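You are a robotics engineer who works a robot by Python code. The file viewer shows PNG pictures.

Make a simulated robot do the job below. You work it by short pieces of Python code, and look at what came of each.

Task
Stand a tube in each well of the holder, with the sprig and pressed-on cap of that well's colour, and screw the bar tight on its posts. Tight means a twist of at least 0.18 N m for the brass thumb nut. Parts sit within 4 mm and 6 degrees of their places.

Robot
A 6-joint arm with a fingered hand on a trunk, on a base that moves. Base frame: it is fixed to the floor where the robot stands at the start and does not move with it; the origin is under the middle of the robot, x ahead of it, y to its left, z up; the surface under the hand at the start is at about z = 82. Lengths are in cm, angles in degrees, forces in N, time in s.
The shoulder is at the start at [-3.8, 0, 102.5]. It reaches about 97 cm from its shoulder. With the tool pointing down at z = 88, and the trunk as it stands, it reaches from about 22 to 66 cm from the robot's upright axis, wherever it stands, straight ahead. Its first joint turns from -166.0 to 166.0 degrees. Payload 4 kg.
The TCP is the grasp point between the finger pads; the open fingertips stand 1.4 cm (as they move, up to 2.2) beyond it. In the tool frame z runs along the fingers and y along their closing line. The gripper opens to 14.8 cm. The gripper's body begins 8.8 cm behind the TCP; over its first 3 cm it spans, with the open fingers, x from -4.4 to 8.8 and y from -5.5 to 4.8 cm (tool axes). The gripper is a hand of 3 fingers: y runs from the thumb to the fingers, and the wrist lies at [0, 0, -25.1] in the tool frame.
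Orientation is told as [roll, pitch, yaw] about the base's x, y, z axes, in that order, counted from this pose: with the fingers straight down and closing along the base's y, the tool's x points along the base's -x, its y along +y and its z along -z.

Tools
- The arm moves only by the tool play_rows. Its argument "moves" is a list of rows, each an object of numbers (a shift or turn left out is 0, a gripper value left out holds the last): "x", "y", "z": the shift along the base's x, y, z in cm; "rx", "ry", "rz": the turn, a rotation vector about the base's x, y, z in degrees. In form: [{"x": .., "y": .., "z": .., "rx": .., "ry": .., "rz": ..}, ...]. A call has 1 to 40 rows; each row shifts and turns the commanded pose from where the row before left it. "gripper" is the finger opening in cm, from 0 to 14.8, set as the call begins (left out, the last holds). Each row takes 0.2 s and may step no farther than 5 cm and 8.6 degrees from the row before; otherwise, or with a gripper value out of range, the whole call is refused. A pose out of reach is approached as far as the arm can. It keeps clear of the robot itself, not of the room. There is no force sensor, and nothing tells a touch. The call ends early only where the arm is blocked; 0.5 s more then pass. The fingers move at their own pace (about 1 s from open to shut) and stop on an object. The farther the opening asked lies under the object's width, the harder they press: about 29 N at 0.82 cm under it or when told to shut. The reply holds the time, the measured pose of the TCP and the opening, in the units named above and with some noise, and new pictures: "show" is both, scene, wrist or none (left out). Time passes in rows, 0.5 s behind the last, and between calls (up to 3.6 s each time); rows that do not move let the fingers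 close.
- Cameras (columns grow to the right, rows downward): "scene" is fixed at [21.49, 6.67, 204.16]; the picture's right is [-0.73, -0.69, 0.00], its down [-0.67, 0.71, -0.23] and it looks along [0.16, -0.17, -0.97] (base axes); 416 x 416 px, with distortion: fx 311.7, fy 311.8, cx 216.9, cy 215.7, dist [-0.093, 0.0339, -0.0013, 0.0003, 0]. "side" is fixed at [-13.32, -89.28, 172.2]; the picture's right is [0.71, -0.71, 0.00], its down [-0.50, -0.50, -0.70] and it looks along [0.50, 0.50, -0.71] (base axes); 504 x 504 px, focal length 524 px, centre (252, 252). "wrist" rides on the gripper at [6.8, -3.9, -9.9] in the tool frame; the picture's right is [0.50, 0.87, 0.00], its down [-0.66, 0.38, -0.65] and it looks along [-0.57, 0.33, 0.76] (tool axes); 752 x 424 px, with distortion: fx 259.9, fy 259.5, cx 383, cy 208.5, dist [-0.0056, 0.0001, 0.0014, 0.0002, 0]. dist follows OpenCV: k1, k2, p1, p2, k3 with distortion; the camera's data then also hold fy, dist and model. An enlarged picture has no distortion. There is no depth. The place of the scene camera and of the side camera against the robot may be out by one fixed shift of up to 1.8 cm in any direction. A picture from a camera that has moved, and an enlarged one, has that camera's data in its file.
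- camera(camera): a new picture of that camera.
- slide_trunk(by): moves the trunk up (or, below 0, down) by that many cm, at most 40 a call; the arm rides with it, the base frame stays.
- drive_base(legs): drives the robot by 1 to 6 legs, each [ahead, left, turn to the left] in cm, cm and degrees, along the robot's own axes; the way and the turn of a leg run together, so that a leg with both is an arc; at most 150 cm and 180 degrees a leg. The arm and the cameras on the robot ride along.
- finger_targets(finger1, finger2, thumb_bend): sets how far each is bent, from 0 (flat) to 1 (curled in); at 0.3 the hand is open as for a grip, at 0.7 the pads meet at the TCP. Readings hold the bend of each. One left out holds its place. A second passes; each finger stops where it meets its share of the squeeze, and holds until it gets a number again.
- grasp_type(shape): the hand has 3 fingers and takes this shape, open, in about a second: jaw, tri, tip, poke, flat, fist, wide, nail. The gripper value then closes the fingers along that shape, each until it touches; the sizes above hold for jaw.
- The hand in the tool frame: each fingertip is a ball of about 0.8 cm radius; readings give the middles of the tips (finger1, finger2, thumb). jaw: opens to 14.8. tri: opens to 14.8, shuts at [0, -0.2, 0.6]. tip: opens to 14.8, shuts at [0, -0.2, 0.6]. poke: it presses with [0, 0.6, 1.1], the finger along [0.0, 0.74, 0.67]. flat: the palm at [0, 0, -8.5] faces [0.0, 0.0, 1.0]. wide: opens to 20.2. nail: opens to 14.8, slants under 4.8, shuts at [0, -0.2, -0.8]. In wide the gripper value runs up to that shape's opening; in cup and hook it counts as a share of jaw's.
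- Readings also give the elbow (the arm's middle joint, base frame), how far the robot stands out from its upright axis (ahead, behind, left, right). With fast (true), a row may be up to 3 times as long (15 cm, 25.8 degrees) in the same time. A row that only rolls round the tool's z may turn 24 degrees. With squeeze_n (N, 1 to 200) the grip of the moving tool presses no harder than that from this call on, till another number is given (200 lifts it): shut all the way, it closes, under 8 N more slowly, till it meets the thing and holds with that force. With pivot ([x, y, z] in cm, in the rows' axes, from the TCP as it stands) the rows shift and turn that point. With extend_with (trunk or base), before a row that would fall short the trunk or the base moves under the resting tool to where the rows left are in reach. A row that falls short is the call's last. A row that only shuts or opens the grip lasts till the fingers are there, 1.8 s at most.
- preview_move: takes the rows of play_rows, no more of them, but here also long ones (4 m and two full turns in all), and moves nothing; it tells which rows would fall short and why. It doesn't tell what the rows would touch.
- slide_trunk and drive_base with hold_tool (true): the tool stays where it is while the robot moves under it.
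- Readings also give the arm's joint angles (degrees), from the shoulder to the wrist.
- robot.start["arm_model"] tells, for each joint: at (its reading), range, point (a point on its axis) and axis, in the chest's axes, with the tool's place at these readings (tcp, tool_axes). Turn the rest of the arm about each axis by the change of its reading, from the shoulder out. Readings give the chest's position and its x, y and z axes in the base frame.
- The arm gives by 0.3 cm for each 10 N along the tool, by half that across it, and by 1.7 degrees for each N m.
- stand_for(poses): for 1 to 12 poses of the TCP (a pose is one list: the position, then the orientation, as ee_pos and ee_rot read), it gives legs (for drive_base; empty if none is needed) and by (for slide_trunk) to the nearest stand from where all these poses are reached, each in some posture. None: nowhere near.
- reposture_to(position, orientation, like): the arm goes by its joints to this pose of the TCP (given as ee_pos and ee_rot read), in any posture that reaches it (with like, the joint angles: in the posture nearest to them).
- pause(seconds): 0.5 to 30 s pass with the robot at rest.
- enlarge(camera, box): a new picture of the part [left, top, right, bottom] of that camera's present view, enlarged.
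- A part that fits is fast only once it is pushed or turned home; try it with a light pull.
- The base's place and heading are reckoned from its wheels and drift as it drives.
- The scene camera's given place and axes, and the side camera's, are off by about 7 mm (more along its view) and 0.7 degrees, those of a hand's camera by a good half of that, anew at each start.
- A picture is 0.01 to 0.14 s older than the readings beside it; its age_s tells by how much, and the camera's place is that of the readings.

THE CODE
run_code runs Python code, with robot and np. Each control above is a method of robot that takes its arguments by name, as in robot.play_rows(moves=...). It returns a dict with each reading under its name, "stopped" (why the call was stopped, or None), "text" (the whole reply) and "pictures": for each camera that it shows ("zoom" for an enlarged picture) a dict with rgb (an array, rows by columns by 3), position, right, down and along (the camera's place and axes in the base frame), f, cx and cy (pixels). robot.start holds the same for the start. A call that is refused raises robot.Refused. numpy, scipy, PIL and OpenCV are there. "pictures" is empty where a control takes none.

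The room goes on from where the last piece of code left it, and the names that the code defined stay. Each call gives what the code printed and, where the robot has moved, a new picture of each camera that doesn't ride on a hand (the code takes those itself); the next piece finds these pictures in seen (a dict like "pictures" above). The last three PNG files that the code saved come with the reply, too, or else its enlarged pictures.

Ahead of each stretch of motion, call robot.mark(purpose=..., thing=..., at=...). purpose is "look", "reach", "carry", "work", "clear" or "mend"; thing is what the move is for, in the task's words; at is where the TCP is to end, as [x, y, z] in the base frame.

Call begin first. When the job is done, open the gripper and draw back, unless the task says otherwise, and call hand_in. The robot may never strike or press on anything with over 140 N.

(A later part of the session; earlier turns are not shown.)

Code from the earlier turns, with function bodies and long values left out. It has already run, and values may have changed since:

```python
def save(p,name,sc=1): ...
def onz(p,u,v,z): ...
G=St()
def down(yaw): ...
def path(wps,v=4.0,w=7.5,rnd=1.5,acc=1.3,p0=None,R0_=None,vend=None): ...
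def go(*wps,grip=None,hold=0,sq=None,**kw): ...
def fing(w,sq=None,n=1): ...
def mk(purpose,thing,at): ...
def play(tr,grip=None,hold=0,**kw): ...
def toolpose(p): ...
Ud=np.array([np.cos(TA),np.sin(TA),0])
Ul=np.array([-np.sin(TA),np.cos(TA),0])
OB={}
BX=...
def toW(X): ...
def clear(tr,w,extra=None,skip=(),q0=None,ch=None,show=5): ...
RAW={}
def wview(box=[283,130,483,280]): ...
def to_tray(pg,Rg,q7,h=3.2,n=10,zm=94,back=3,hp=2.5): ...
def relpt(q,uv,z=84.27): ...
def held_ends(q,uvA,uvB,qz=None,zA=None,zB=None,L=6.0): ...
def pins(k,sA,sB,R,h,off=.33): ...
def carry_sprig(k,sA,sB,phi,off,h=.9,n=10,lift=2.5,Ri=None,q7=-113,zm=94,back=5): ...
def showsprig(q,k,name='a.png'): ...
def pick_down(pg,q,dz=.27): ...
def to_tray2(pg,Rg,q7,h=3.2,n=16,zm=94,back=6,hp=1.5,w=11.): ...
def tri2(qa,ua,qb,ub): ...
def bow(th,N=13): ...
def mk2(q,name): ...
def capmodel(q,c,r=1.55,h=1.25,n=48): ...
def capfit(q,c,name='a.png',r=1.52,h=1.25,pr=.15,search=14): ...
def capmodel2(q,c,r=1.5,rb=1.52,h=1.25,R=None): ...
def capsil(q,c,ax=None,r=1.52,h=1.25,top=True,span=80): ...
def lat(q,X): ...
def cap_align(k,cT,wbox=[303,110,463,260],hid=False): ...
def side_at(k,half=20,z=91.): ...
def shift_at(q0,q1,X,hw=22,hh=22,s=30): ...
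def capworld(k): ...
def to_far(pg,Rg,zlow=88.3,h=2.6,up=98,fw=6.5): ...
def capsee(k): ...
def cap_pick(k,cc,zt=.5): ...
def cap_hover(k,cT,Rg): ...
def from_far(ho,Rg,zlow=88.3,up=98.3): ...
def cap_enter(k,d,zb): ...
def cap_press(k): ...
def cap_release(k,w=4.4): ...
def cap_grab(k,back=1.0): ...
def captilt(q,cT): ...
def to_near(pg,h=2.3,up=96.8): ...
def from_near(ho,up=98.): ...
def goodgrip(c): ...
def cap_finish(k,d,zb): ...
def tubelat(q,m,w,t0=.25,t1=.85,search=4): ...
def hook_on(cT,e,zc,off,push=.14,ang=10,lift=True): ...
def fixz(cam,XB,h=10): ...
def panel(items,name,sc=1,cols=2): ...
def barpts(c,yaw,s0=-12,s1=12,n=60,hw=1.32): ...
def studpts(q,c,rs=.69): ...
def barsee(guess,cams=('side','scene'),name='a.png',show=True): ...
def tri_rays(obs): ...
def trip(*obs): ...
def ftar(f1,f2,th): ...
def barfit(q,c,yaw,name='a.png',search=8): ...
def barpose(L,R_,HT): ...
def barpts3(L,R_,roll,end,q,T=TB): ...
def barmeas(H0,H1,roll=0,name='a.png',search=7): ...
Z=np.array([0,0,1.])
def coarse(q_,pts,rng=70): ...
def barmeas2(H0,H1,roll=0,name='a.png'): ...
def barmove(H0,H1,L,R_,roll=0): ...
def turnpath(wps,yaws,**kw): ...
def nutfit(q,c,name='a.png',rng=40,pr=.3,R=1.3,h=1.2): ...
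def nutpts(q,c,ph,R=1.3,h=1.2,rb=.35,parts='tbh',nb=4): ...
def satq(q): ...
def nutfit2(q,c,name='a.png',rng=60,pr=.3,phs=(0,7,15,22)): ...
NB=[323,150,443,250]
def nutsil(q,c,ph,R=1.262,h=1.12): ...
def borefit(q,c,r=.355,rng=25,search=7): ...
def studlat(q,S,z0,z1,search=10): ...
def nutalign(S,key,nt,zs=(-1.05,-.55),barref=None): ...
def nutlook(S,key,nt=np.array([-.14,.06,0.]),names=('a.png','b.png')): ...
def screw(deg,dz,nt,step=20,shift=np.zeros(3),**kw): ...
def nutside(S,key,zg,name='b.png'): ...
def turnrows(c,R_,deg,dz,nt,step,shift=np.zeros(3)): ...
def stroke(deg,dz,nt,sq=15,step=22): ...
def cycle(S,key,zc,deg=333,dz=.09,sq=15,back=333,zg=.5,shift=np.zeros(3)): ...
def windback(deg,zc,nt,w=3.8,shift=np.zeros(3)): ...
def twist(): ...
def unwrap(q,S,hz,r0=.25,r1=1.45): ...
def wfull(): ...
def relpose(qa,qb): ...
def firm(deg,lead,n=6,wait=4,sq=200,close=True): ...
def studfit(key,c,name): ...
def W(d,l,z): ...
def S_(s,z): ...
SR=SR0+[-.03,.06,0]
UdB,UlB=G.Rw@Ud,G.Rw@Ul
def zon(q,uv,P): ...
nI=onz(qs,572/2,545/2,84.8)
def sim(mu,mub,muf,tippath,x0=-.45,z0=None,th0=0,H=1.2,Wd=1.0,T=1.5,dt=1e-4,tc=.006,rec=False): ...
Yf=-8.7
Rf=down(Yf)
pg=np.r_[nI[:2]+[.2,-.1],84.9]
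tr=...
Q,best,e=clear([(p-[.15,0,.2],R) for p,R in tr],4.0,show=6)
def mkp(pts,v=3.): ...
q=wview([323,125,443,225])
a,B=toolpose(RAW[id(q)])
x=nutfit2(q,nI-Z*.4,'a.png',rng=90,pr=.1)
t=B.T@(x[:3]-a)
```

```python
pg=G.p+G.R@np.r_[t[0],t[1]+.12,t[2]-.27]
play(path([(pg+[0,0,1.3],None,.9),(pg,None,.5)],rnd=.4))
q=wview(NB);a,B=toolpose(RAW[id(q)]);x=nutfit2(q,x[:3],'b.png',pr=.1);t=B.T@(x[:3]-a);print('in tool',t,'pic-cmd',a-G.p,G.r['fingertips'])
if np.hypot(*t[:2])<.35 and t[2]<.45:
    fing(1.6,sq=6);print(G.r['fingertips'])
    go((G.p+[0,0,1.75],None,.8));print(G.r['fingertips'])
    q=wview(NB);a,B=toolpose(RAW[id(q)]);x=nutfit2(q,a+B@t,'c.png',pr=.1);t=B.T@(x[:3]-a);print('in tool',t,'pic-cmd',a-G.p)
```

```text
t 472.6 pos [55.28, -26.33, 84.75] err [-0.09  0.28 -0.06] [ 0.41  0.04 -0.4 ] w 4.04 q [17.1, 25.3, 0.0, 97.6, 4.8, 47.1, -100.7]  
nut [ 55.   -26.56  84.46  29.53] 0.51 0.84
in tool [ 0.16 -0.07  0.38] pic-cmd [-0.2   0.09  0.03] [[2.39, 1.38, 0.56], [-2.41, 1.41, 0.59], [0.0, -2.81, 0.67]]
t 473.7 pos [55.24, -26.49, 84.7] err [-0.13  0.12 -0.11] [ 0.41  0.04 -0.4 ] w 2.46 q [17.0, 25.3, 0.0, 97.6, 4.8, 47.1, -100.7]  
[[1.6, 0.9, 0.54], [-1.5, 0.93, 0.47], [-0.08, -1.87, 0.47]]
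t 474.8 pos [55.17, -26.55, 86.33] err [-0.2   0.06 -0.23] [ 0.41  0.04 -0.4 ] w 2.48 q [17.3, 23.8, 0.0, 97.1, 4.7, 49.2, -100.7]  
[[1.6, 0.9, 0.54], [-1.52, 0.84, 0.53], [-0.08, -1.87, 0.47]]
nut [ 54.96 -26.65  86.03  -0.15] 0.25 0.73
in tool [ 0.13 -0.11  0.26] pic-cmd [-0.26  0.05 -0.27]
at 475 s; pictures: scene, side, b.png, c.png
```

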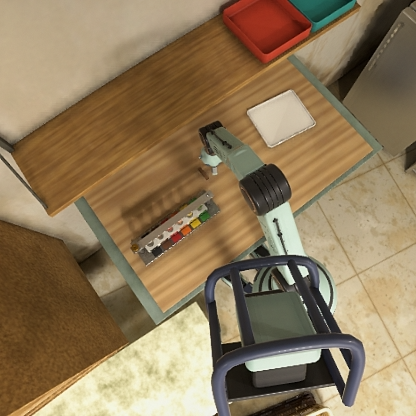

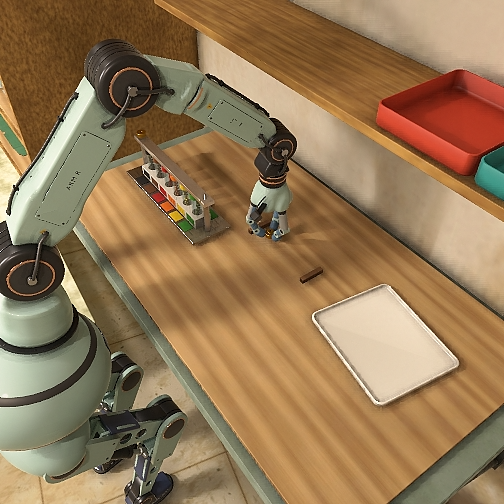

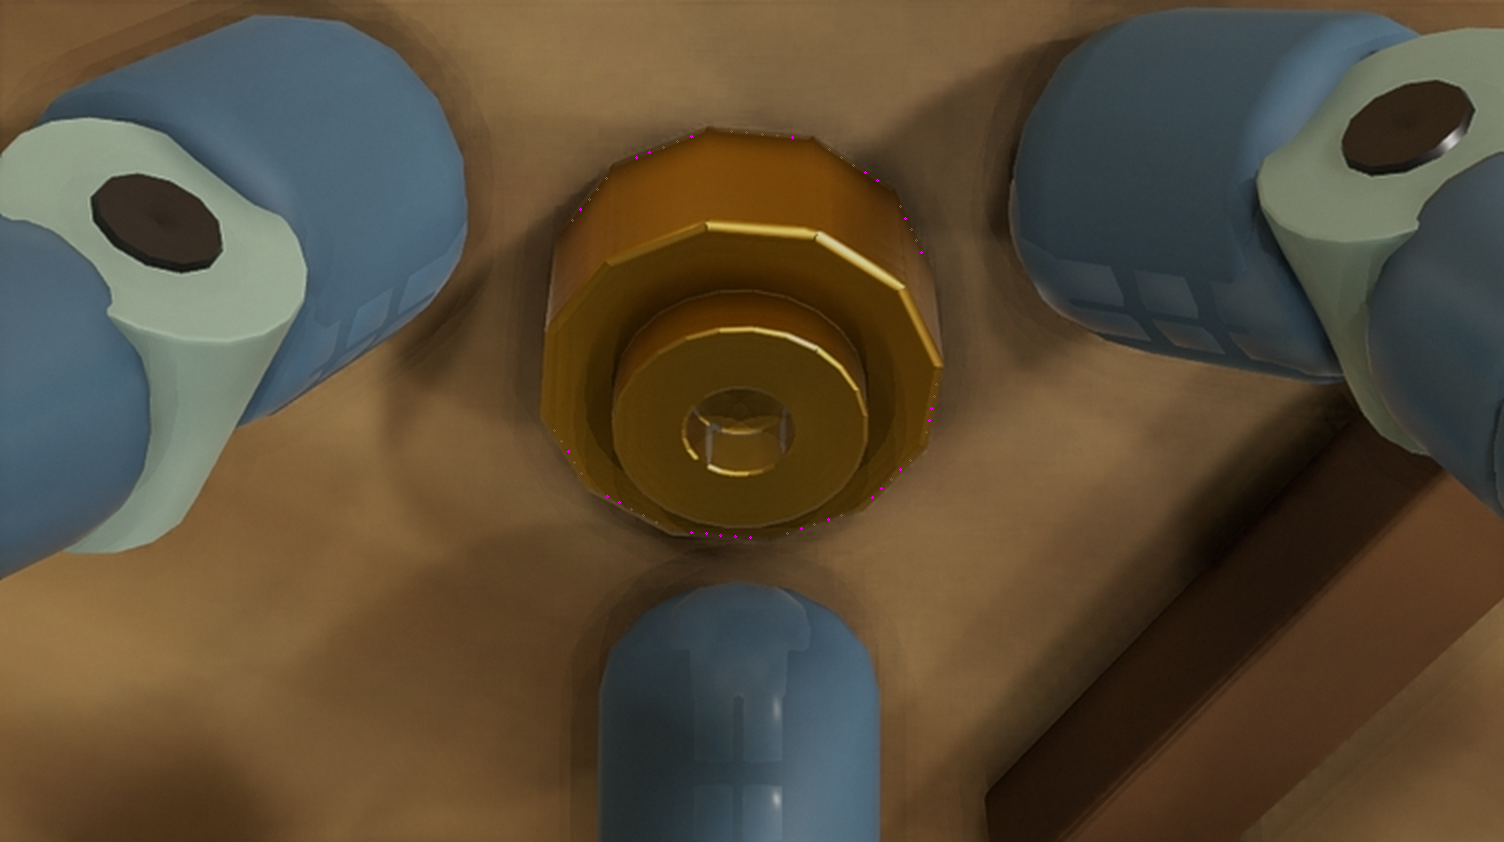

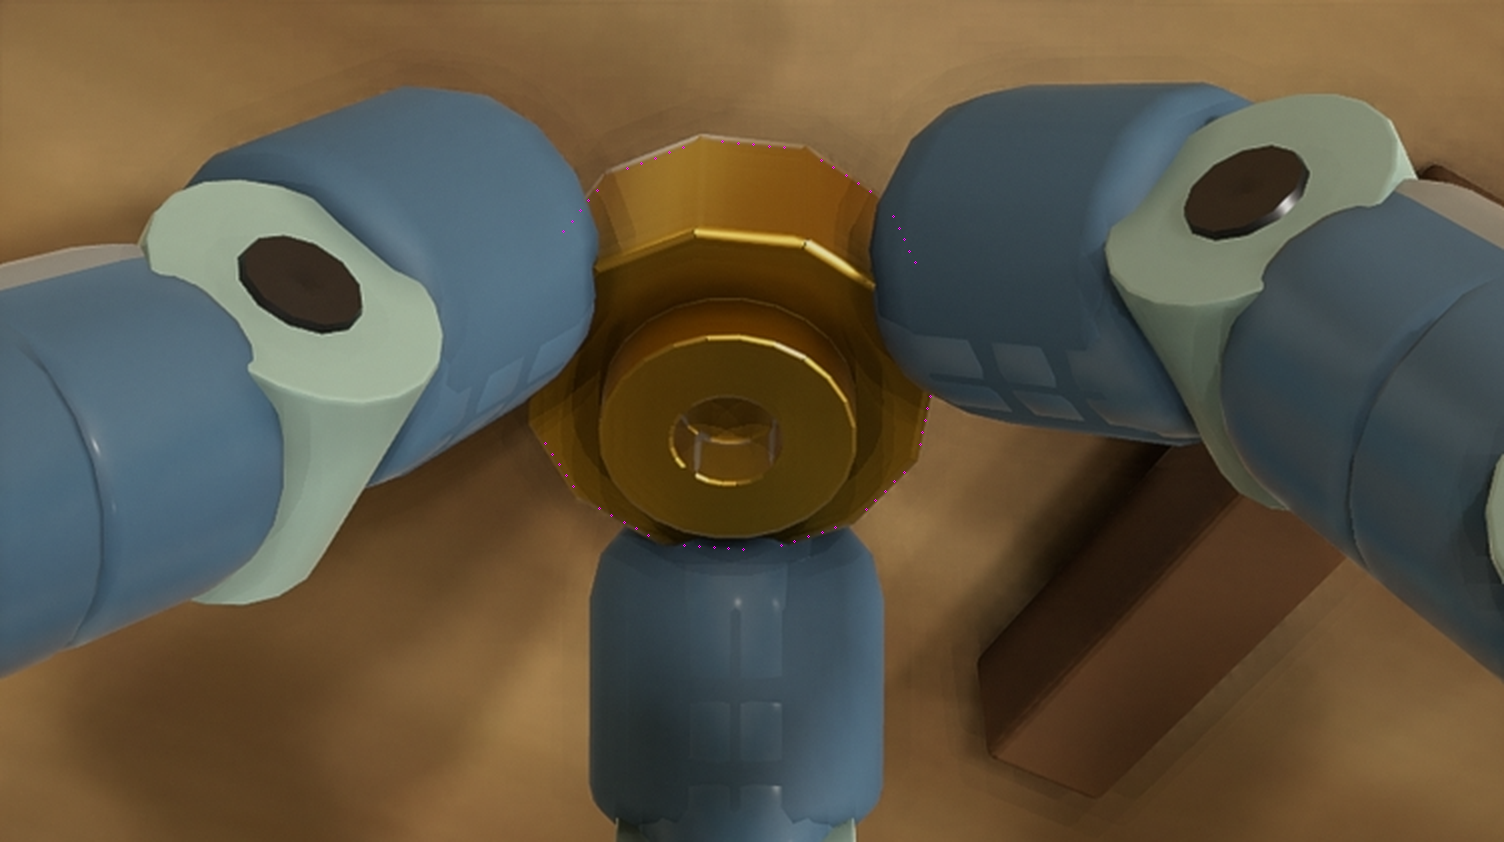

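```python
e1=onz(q,990/2,752/2,84.5);e2=onz(q,1098/2,797/2,84.5);print(toW(np.array([e1,e2]))@Ul,toW(np.array([e1,e2]))@Ud,toW(x[:3])@Ul)
mid=(e1+e2)/2;dl=(mid-x[:3])@UlB+.03;print(dl)
pn=G.p+dl*UlB+.15*UdB-Z*.36
play(path([(pn+Z*.5-.5*UlB,None,1.2),(pn+Z*.3,None,.6),(pn,None,.3)],rnd=.25))
q=wview(NB);a,B=toolpose(RAW[id(q)]);x=nutfit2(q,a+B@t,'c.png',pr=.1);print('nut bottom',x[2]-1.1,'Ul',toW(x[:3])@Ul,'pic-cmd',a-G.p)
qs=fixz('side',x[:3],h=20);save(qs['rgb'],'b.png',2)
```

```text
[-13.44 -12.34] [62.34 62.34] -17.695988205428183
4.835027131767612
t 476.3 pos [56.16, -21.59, 86.07] err [-0.12  0.27 -0.13] [ 0.43  0.14 -0.5 ] w 2.36 q [11.6, 23.6, 0.0, 97.7, 3.3, 48.5, -94.3]  
nut [ 55.96 -21.97  85.74   0.2 ] 0.28 0.82
nut bottom 84.63885071949359 Ul -12.916033099653456 pic-cmd [-0.17 -0.03 -0.14]
at 476 s; pictures: scene, side, c.png, b.png
```

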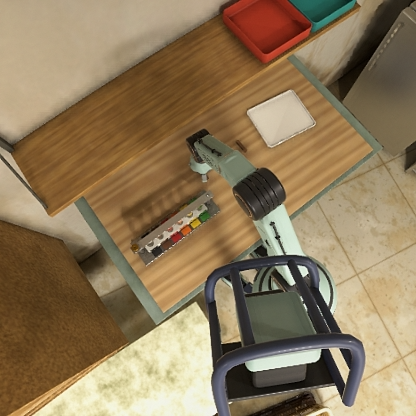

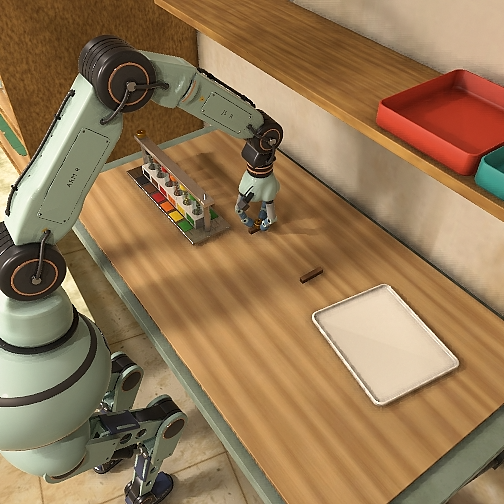

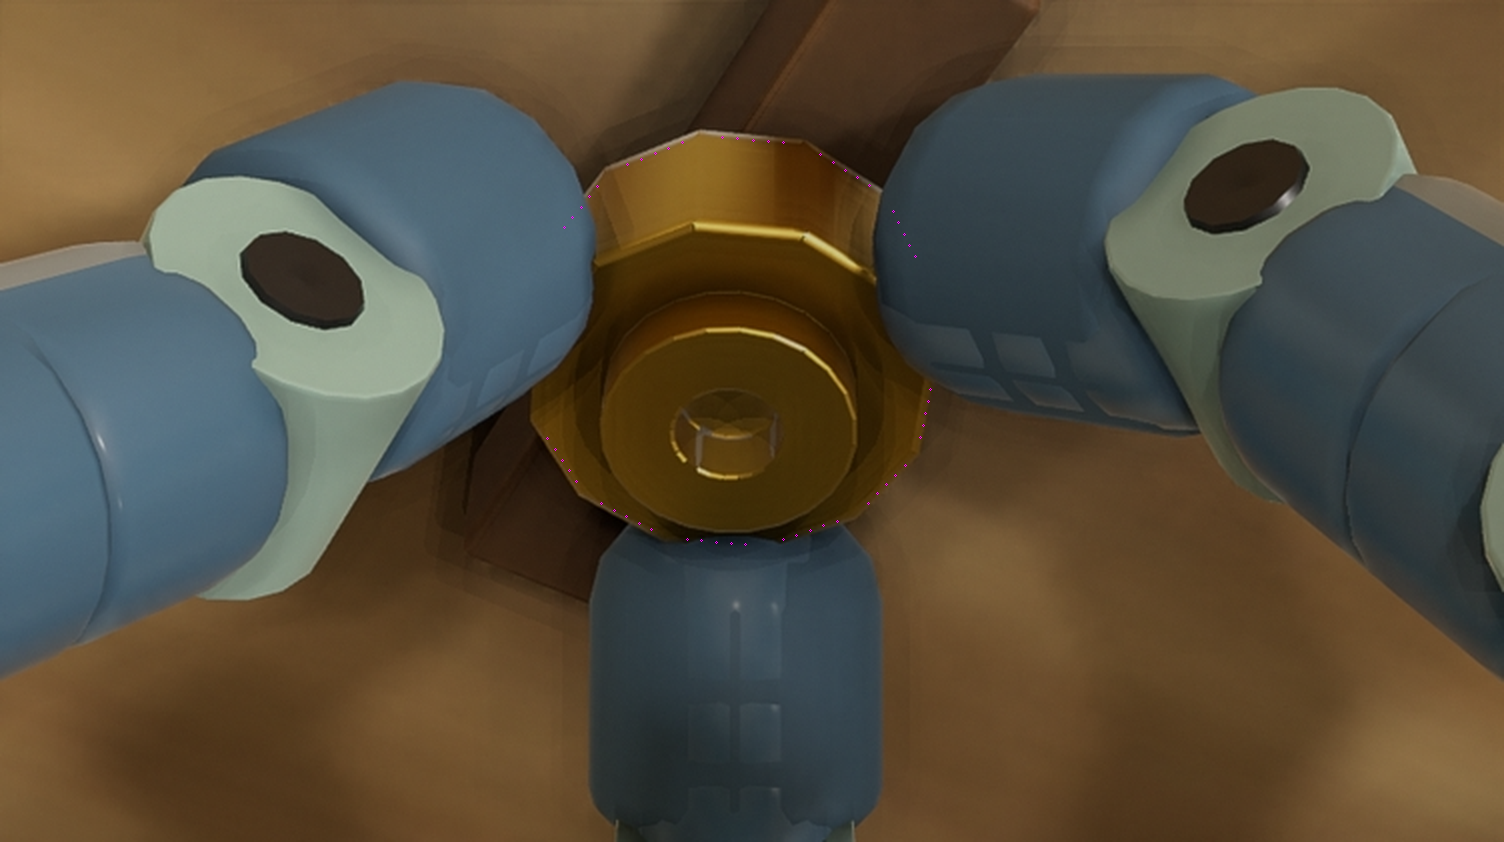

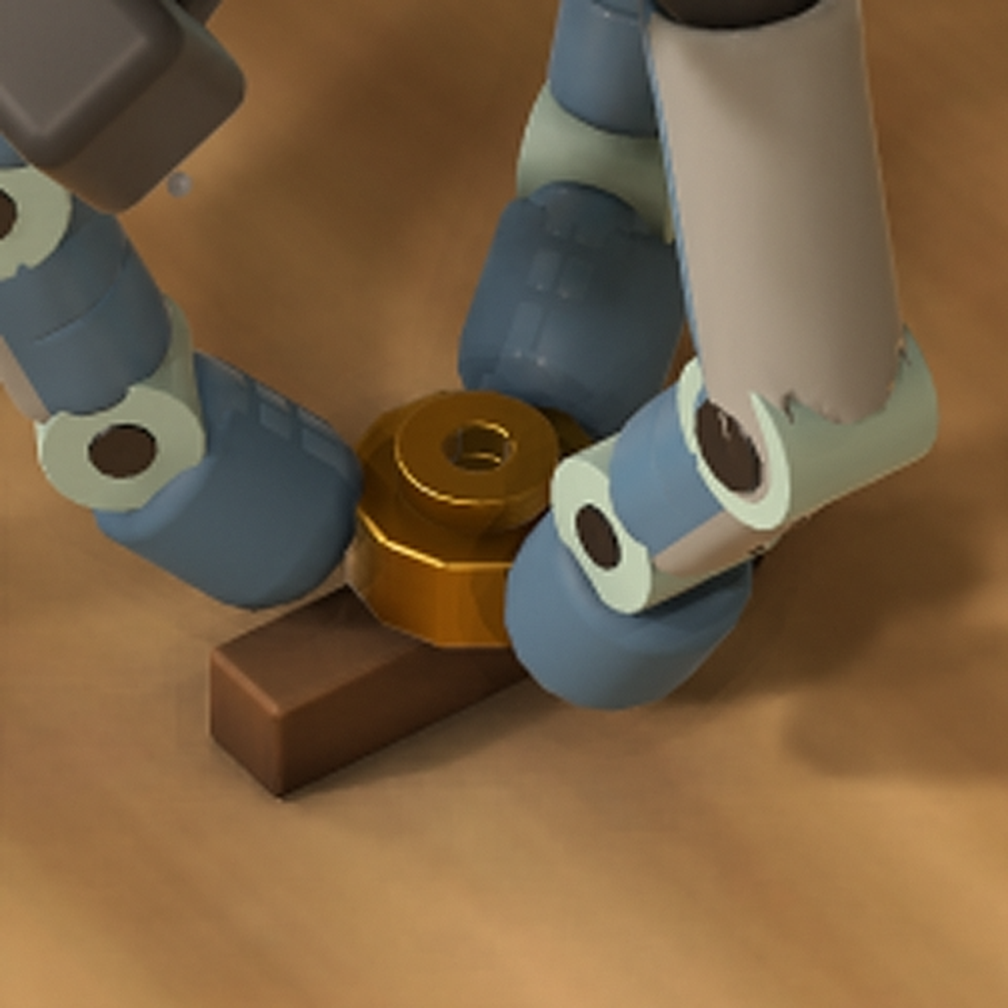

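```python
p_=G.p.copy()
xs=np.r_[0,.5,1.15,np.arange(1.75,7.3,.6),7.6];zs=np.interp(xs,[0,1.5,2.5,3.7,8],[-.05,.1,.2,.6,.65])
tr=[(p_+x_*UlB+z_*Z,G.R) for x_,z_ in zip(xs,zs)]
Q,best,e=clear([(p-[.15,0,.15],R) for p,R in tr],5.0,skip=('nB',))
mk('mend','brass thumb nut',tr[-1][0])
fing(5.0)
q=wview([303,130,463,280]);save(q['rgb'],'c.png',1)
play(tr[1:])
q=wview([263,100,503,280]);save(q['rgb'],'a.png',1)
qs=fixz('side',G.p-2.5*UlB-Z*2,h=24);save(qs['rgb'],'b.png',2)
```

```text
14 rows; ikerr 0.00 far 53.4 qmin [  3.  23.  97.   1.  48. -94.] qmax [ 12.  23.  98.   3.  49. -84.] dq 0.8 [('rest1', (0.4, 5)), ('table', (1.2, 0)), ('base', (2.15, 4)), ('bar', (2.47, 13)), ('studR', (3.23, 13))]
t 477.5 pos [56.15, -21.6, 86.1] err [-0.13  0.26 -0.1 ] [ 0.44  0.23 -0.5 ] w 4.99 q [11.6, 23.5, 0.0, 97.7, 3.4, 48.5, -94.4]  
t 480.6 pos [57.27, -14.02, 86.67] err [-0.22  0.34 -0.18] [ 0.44  0.23 -0.5 ] w 5.05 q [2.8, 23.1, 0.0, 96.9, 1.2, 49.4, -84.2]
at 481 s; pictures: scene, side, c.png, a.png, b.png
```

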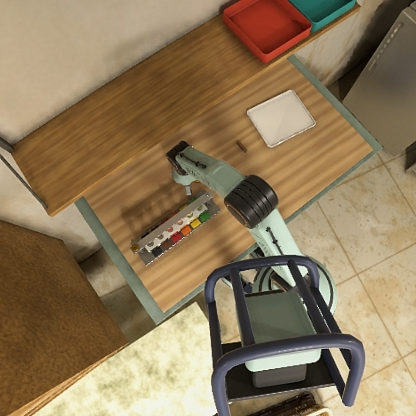

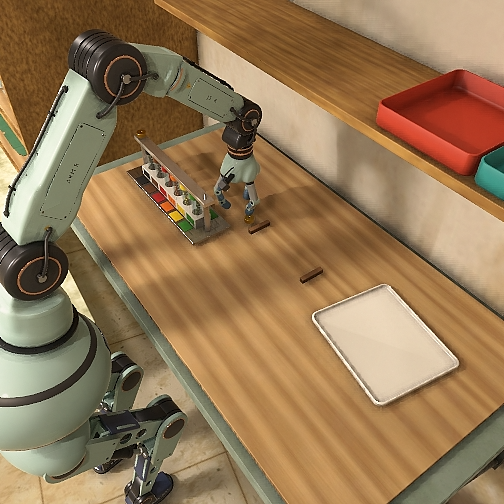

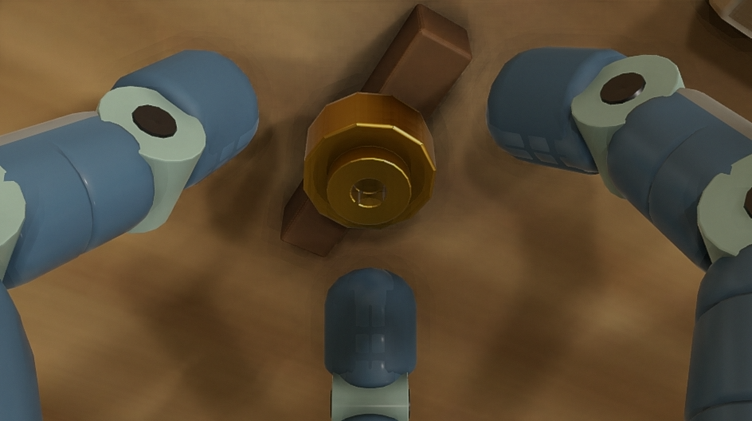

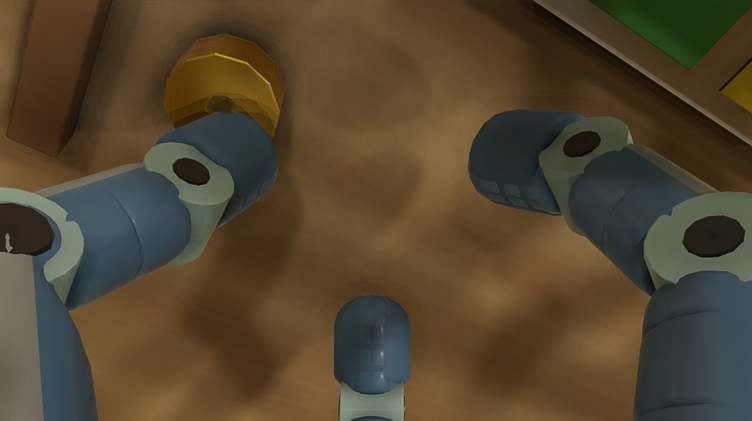

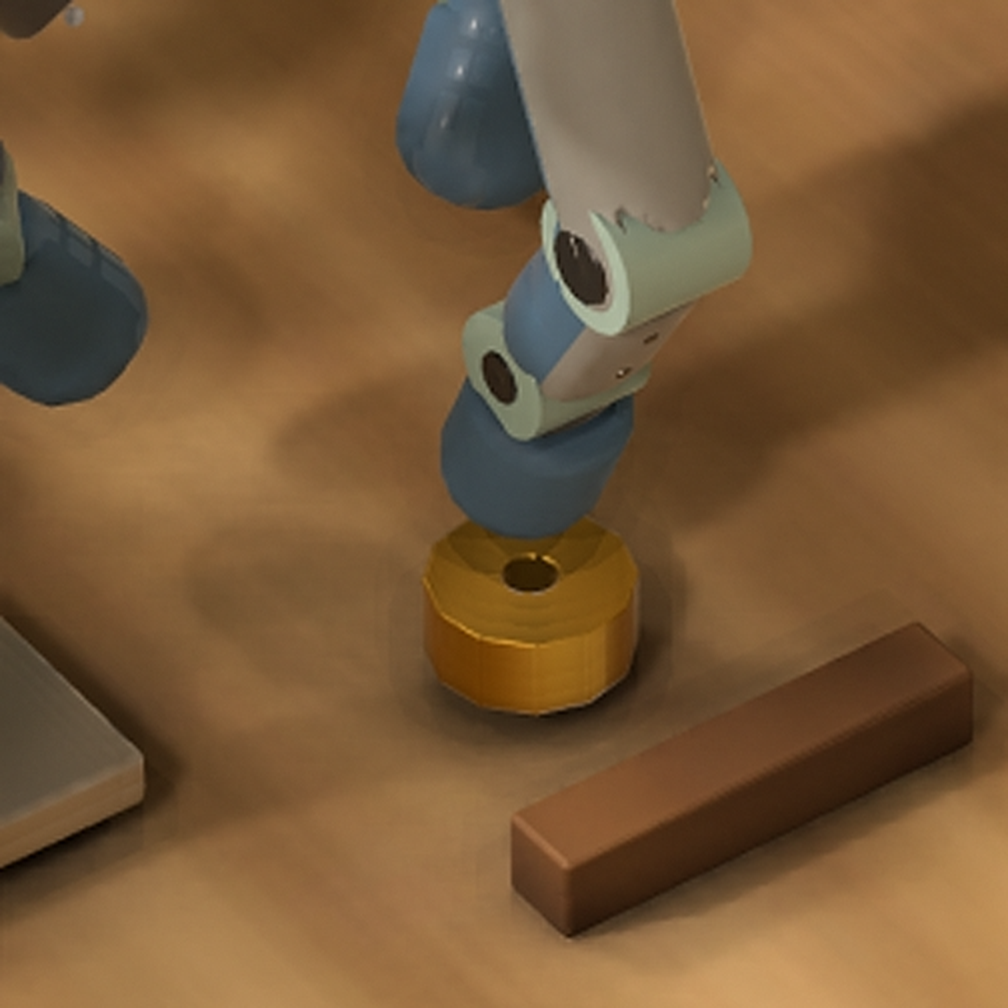

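```python
nC=onz(qs,530/2,573/2,84.8);print(nC,toW(nC)@Ud,toW(nC)@Ul);OB['nB']=(*toW(nC)[:2],1.3,84.8)
pg=np.r_[nC[:2]+[.22,-.3],84.9]
tr=turnpath([(G.p+Z*.7-.6*UlB,1.5),(pg+Z*2.7,1.5)],[Yf,Yf+8,52],v=3,w=16,rnd=.4)
Q,best,e=clear([(p-[.15,0,.15],R) for p,R in tr],4.5);clear([(pg-[.22,-.3,0],down(52))],4.0,q0=Q[-1])
mk('reach','brass thumb nut',pg)
play(tr,grip=4.0,fast=True)
q=wview([323,125,443,225]);a,B=toolpose(RAW[id(q)]);print('pic-cmd',a-G.p)
x=nutfit2(q,nC,'a.png',rng=90,pr=.1);t=B.T@(x[:3]-a);print('in tool',t)
```

```text
[ 56.28 -17.97  84.8 ] 59.11759108648307 -8.918882345822155
9 rows; ikerr 0.00 far 53.5 qmin [   3.   22.   97.    1.   49. -150.] qmax [  7.  23.  98.   2.  50. -89.] dq 8.0 [('nB', (0.79, 0)), ('rest1', (1.73, 8)), ('table', (2.29, 0)), ('base', (2.56, 5)), ('bar', (2.74, 4))]
1 rows; ikerr 0.00 far 52.4 qmin [   7.   24.   99.    2.   46. -150.] qmax [   7.   24.   99.    2.   46. -150.] dq 0 [('table', (0.1, 0)), ('rest1', (0.47, 0)), ('nB', (0.75, 0)), ('base', (2.16, 0)), ('bar', (4.41, 0))]
t 482.8 pos [56.33, -18.16, 87.39] err [-0.17  0.11 -0.21] [ 0.19  0.24 -0.6 ] w 3.86 q [7.4, 21.6, 0.0, 98.2, 2.0, 49.6, -149.8]  
pic-cmd [-0.29  0.1  -0.18]
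nut [ 56.32 -18.27  84.84  18.37] 0.25 0.96
in tool [ 0.02 -0.16  2.58]
at 483 s; pictures: scene, side, a.png
```

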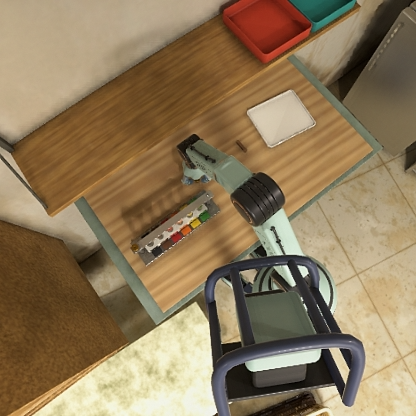

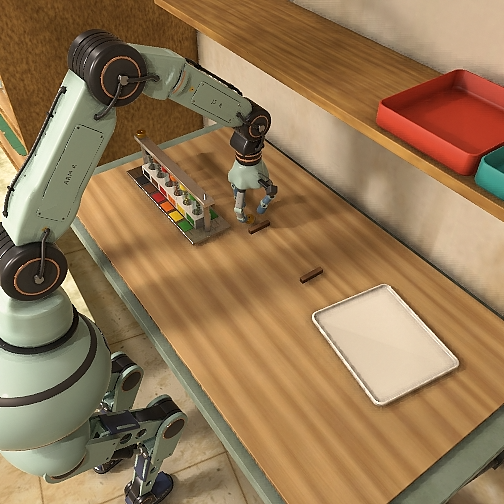

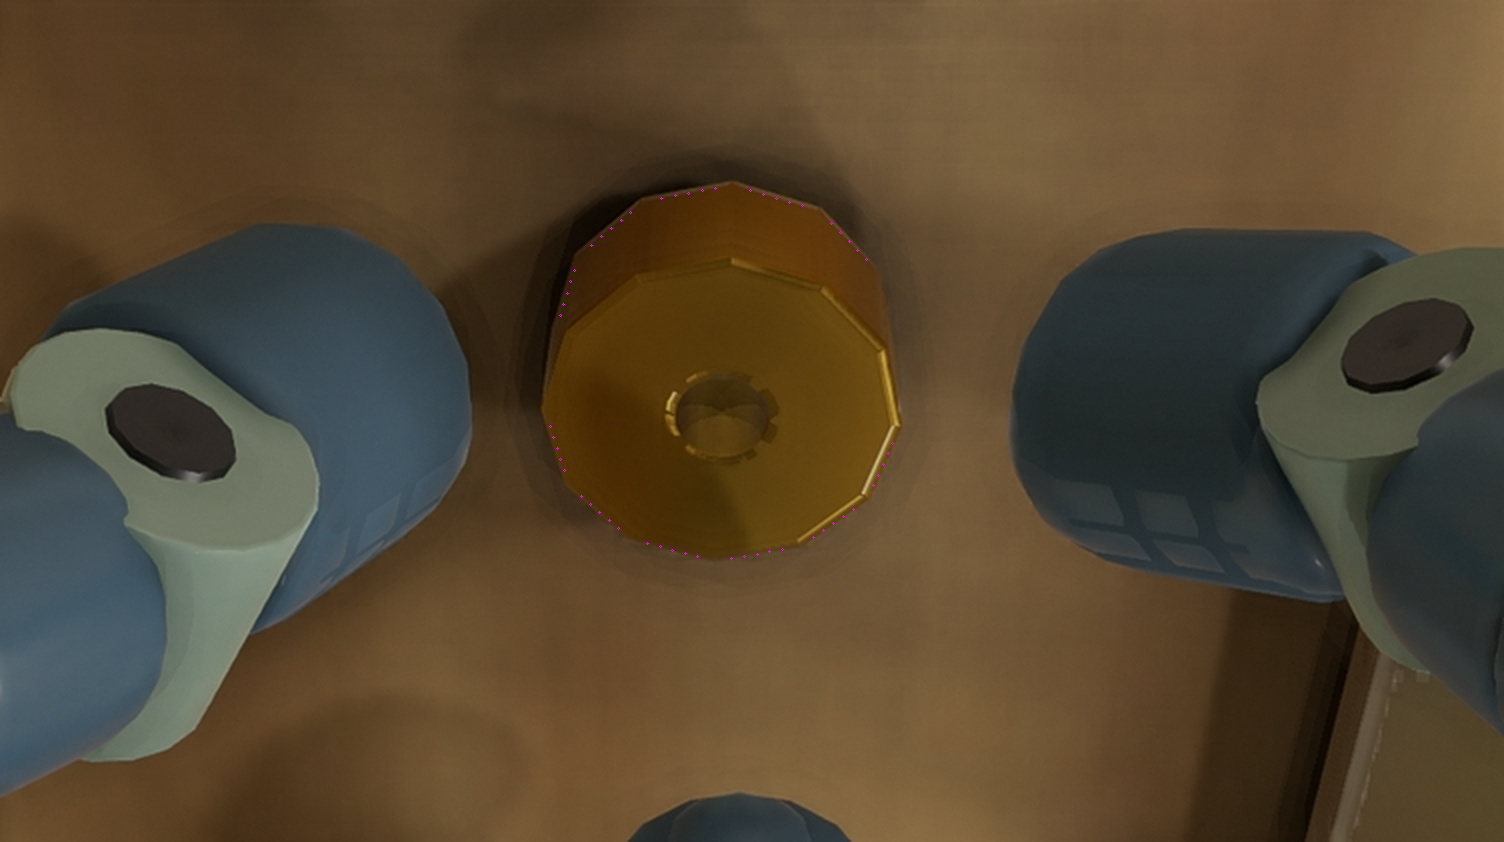

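```python
pg=G.p+G.R@np.r_[t[0]-.02,t[1]+.12,t[2]-.05]
play(path([(pg+[0,0,1.2],None,.9),(pg,None,.5)],rnd=.4))
q=wview(NB);a,B=toolpose(RAW[id(q)]);x=nutfit2(q,x[:3],'b.png',pr=.1);t=B.T@(x[:3]-a);print('in tool',t,'pic-cmd',a-G.p,G.r['fingertips'])
if np.hypot(*t[:2])<.35 and t[2]<.3:
    fing(1.6,sq=8);print(G.r['fingertips'])
    mk('carry','brass thumb nut',np.r_[SR[:2],96.5])
    go((G.p+[0,0,1.3],None,1.),(G.p+[0,0,3.]-.5*UdB,None,1.5),rnd=.4);print(G.r['fingertips'])
    q=wview(NB);a,B=toolpose(RAW[id(q)]);x=nutfit2(q,a+B@t,'c.png',pr=.1);t=B.T@(x[:3]-a);print('in tool',t,'pic-cmd',a-G.p)
```

```text
t 484.2 pos [56.43, -18.3, 84.84] err [-0.1  -0.   -0.23] [ 0.06  0.08 -0.7 ] w 3.86 q [7.5, 24.1, 0.0, 99.1, 2.2, 46.3, -149.9]  
nut [ 56.36 -18.17  84.78  18.77] 0.26 0.87
in tool [-0.09 -0.01  0.08] pic-cmd [-0.24  0.06 -0.2 ] [[2.47, 1.43, 0.49], [-2.37, 1.43, 0.58], [0.0, -2.78, 0.61]]
t 485.3 pos [56.43, -18.29, 84.84] err [-0.1   0.01 -0.23] [ 0.22 -0.05 -0.6 ] w 2.2 q [7.4, 24.0, 0.0, 99.1, 2.1, 46.3, -149.9]  
[[1.62, 0.9, 0.56], [-1.59, 0.92, 0.54], [-0.03, -1.82, 0.61]]
t 486.6 pos [55.92, -18.16, 88.0] err [-0.12  0.06 -0.07] [ 0.3  -0.11 -0.6 ] w 2.23 q [7.5, 20.6, 0.0, 99.1, 2.0, 49.7, -149.7]  
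[[1.62, 0.9, 0.56], [-1.49, 0.92, 0.46], [0.03, -1.75, 0.54]]
nut [ 55.66 -18.09  87.92  18.74] 0.37 0.56
in tool [-0.04  0.06  0.08] pic-cmd [-0.35  0.06 -0.07]
at 487 s; pictures: scene, side, b.png, c.png
```

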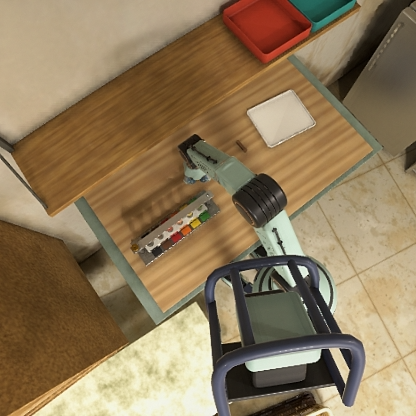

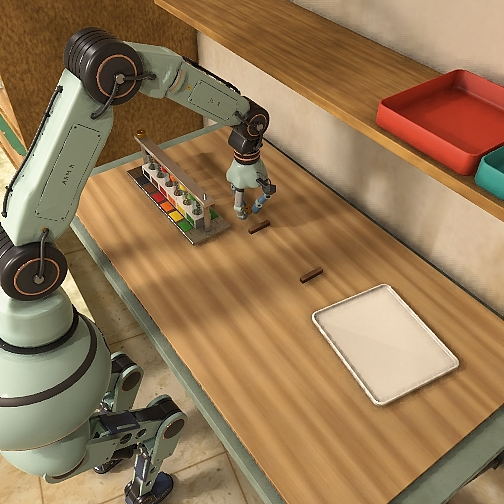

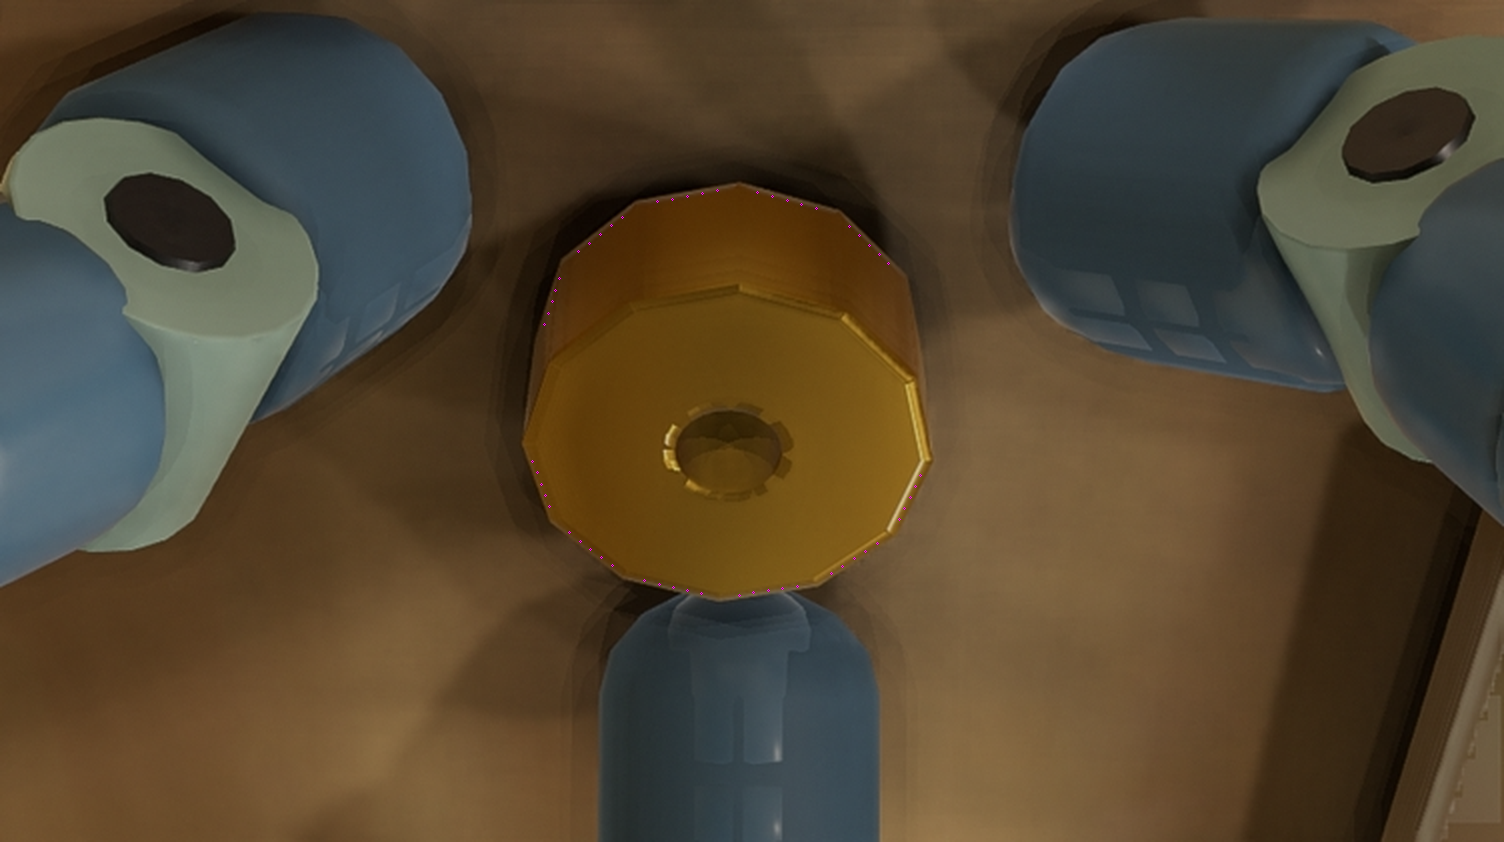

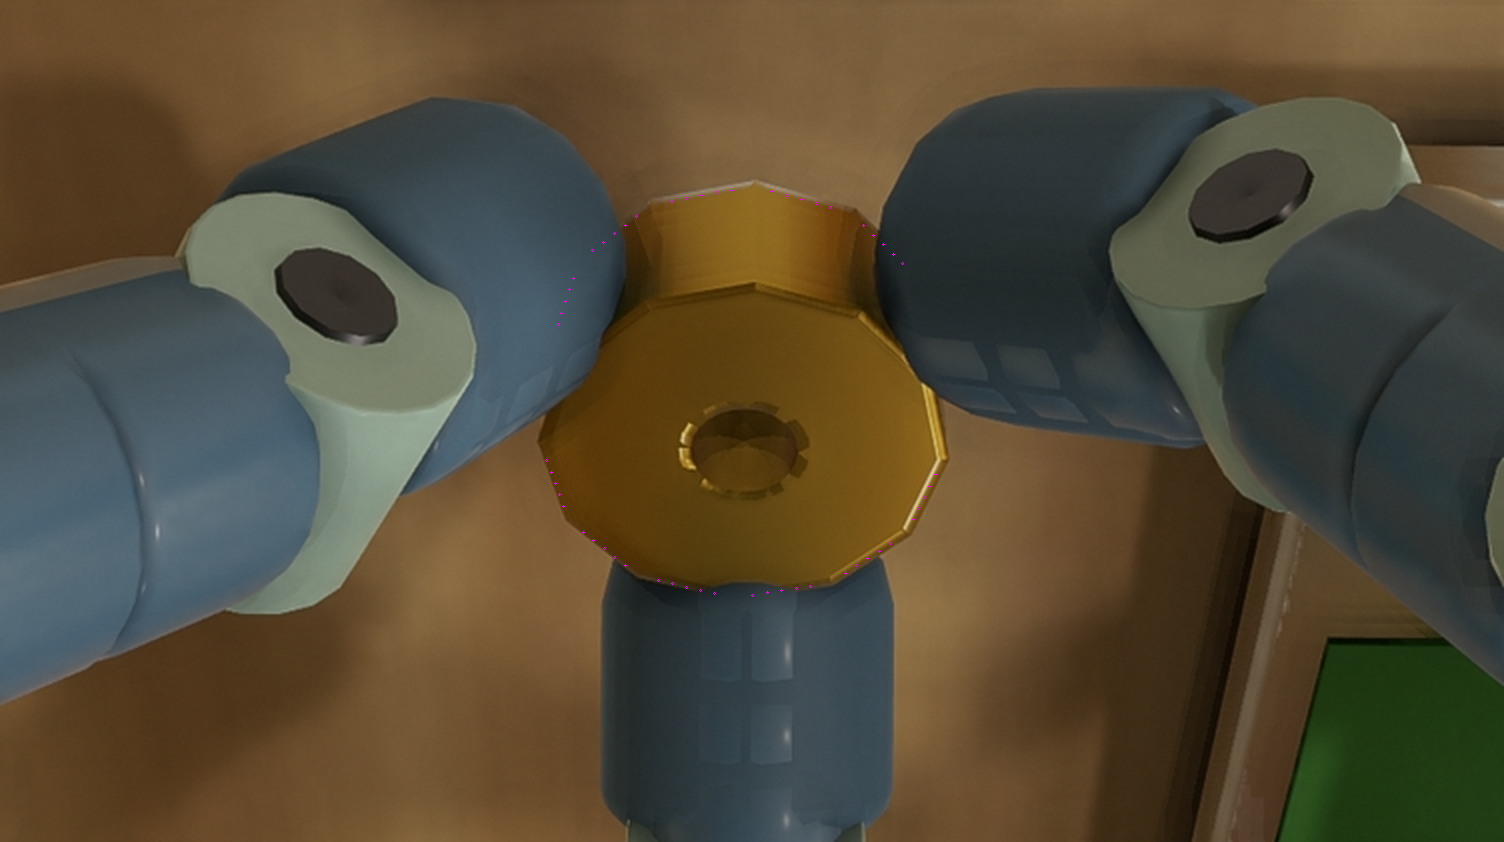

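```python
OB.pop('nB',None);NT=np.array([-.03,.04,0.06]);Rr=down(52)
ho=SR+[.15,-.15,1.5+1.25]-Rr@NT
wps=[(W(57,-10,91.8),Rr),(W(54.8,-10,95.6),None),(ho+2.2*Ud-1.2*Ul+Z*.9,None,2.5),(ho+Z*.8,None,1.5),(ho,None,.7)]
tr=path(wps,v=3.0,rnd=.9)
Q,best,e=clear([(p-[.15,0,.2],R) for p,R in tr],2.2,extra=np.array([[0,0,.4,1.2]]),show=8)
assert best['shelf'][0]>1.5 and best['bar'][0]>1
play(tr);print(G.r['fingertips'])
d,hz,q,qs=nutalign(SR,'pRt',NT,zs=(-.75,-.45))
```

```text
9 rows; ikerr 0.00 far 52.3 qmin [   4.   -1.  100.    1.   50. -151.] qmax [   9.   19.  113.    2.   59. -146.] dq 3.8 [('studR', (0.97, 8)), ('bar', (2.04, 4)), ('rest1', (3.03, 0)), ('postR', (3.07, 8)), ('shelf', (3.38, 3)), ('tG', (3.59, 8)), ('table', (3.8, 0)), ('base', (4.04, 0))]
t 488.8 pos [45.9, -14.0, 98.46] err [-0.25  0.22 -0.01] [ 0.22 -0.05 -0.6 ] w 2.24 q [3.4, -1.1, 0.0, 112.4, 0.9, 58.0, -144.9]  
[[1.62, 0.9, 0.56], [-1.6, 0.86, 0.54], [0.03, -1.75, 0.54]]
bore in tool [-0.02  0.03  0.06] 0.34 0.92 side 0.32 0.75 stud 1.025 0.27 [ 0.07 -0.01  0.  ] | lat -0.139 -0.226 move [ 0.1  -0.24  0.  ] nut top over stud top 2.78 wrist-only [ 0.13 -0.07]
at 489 s; pictures: scene, side, a.png, b.png
```

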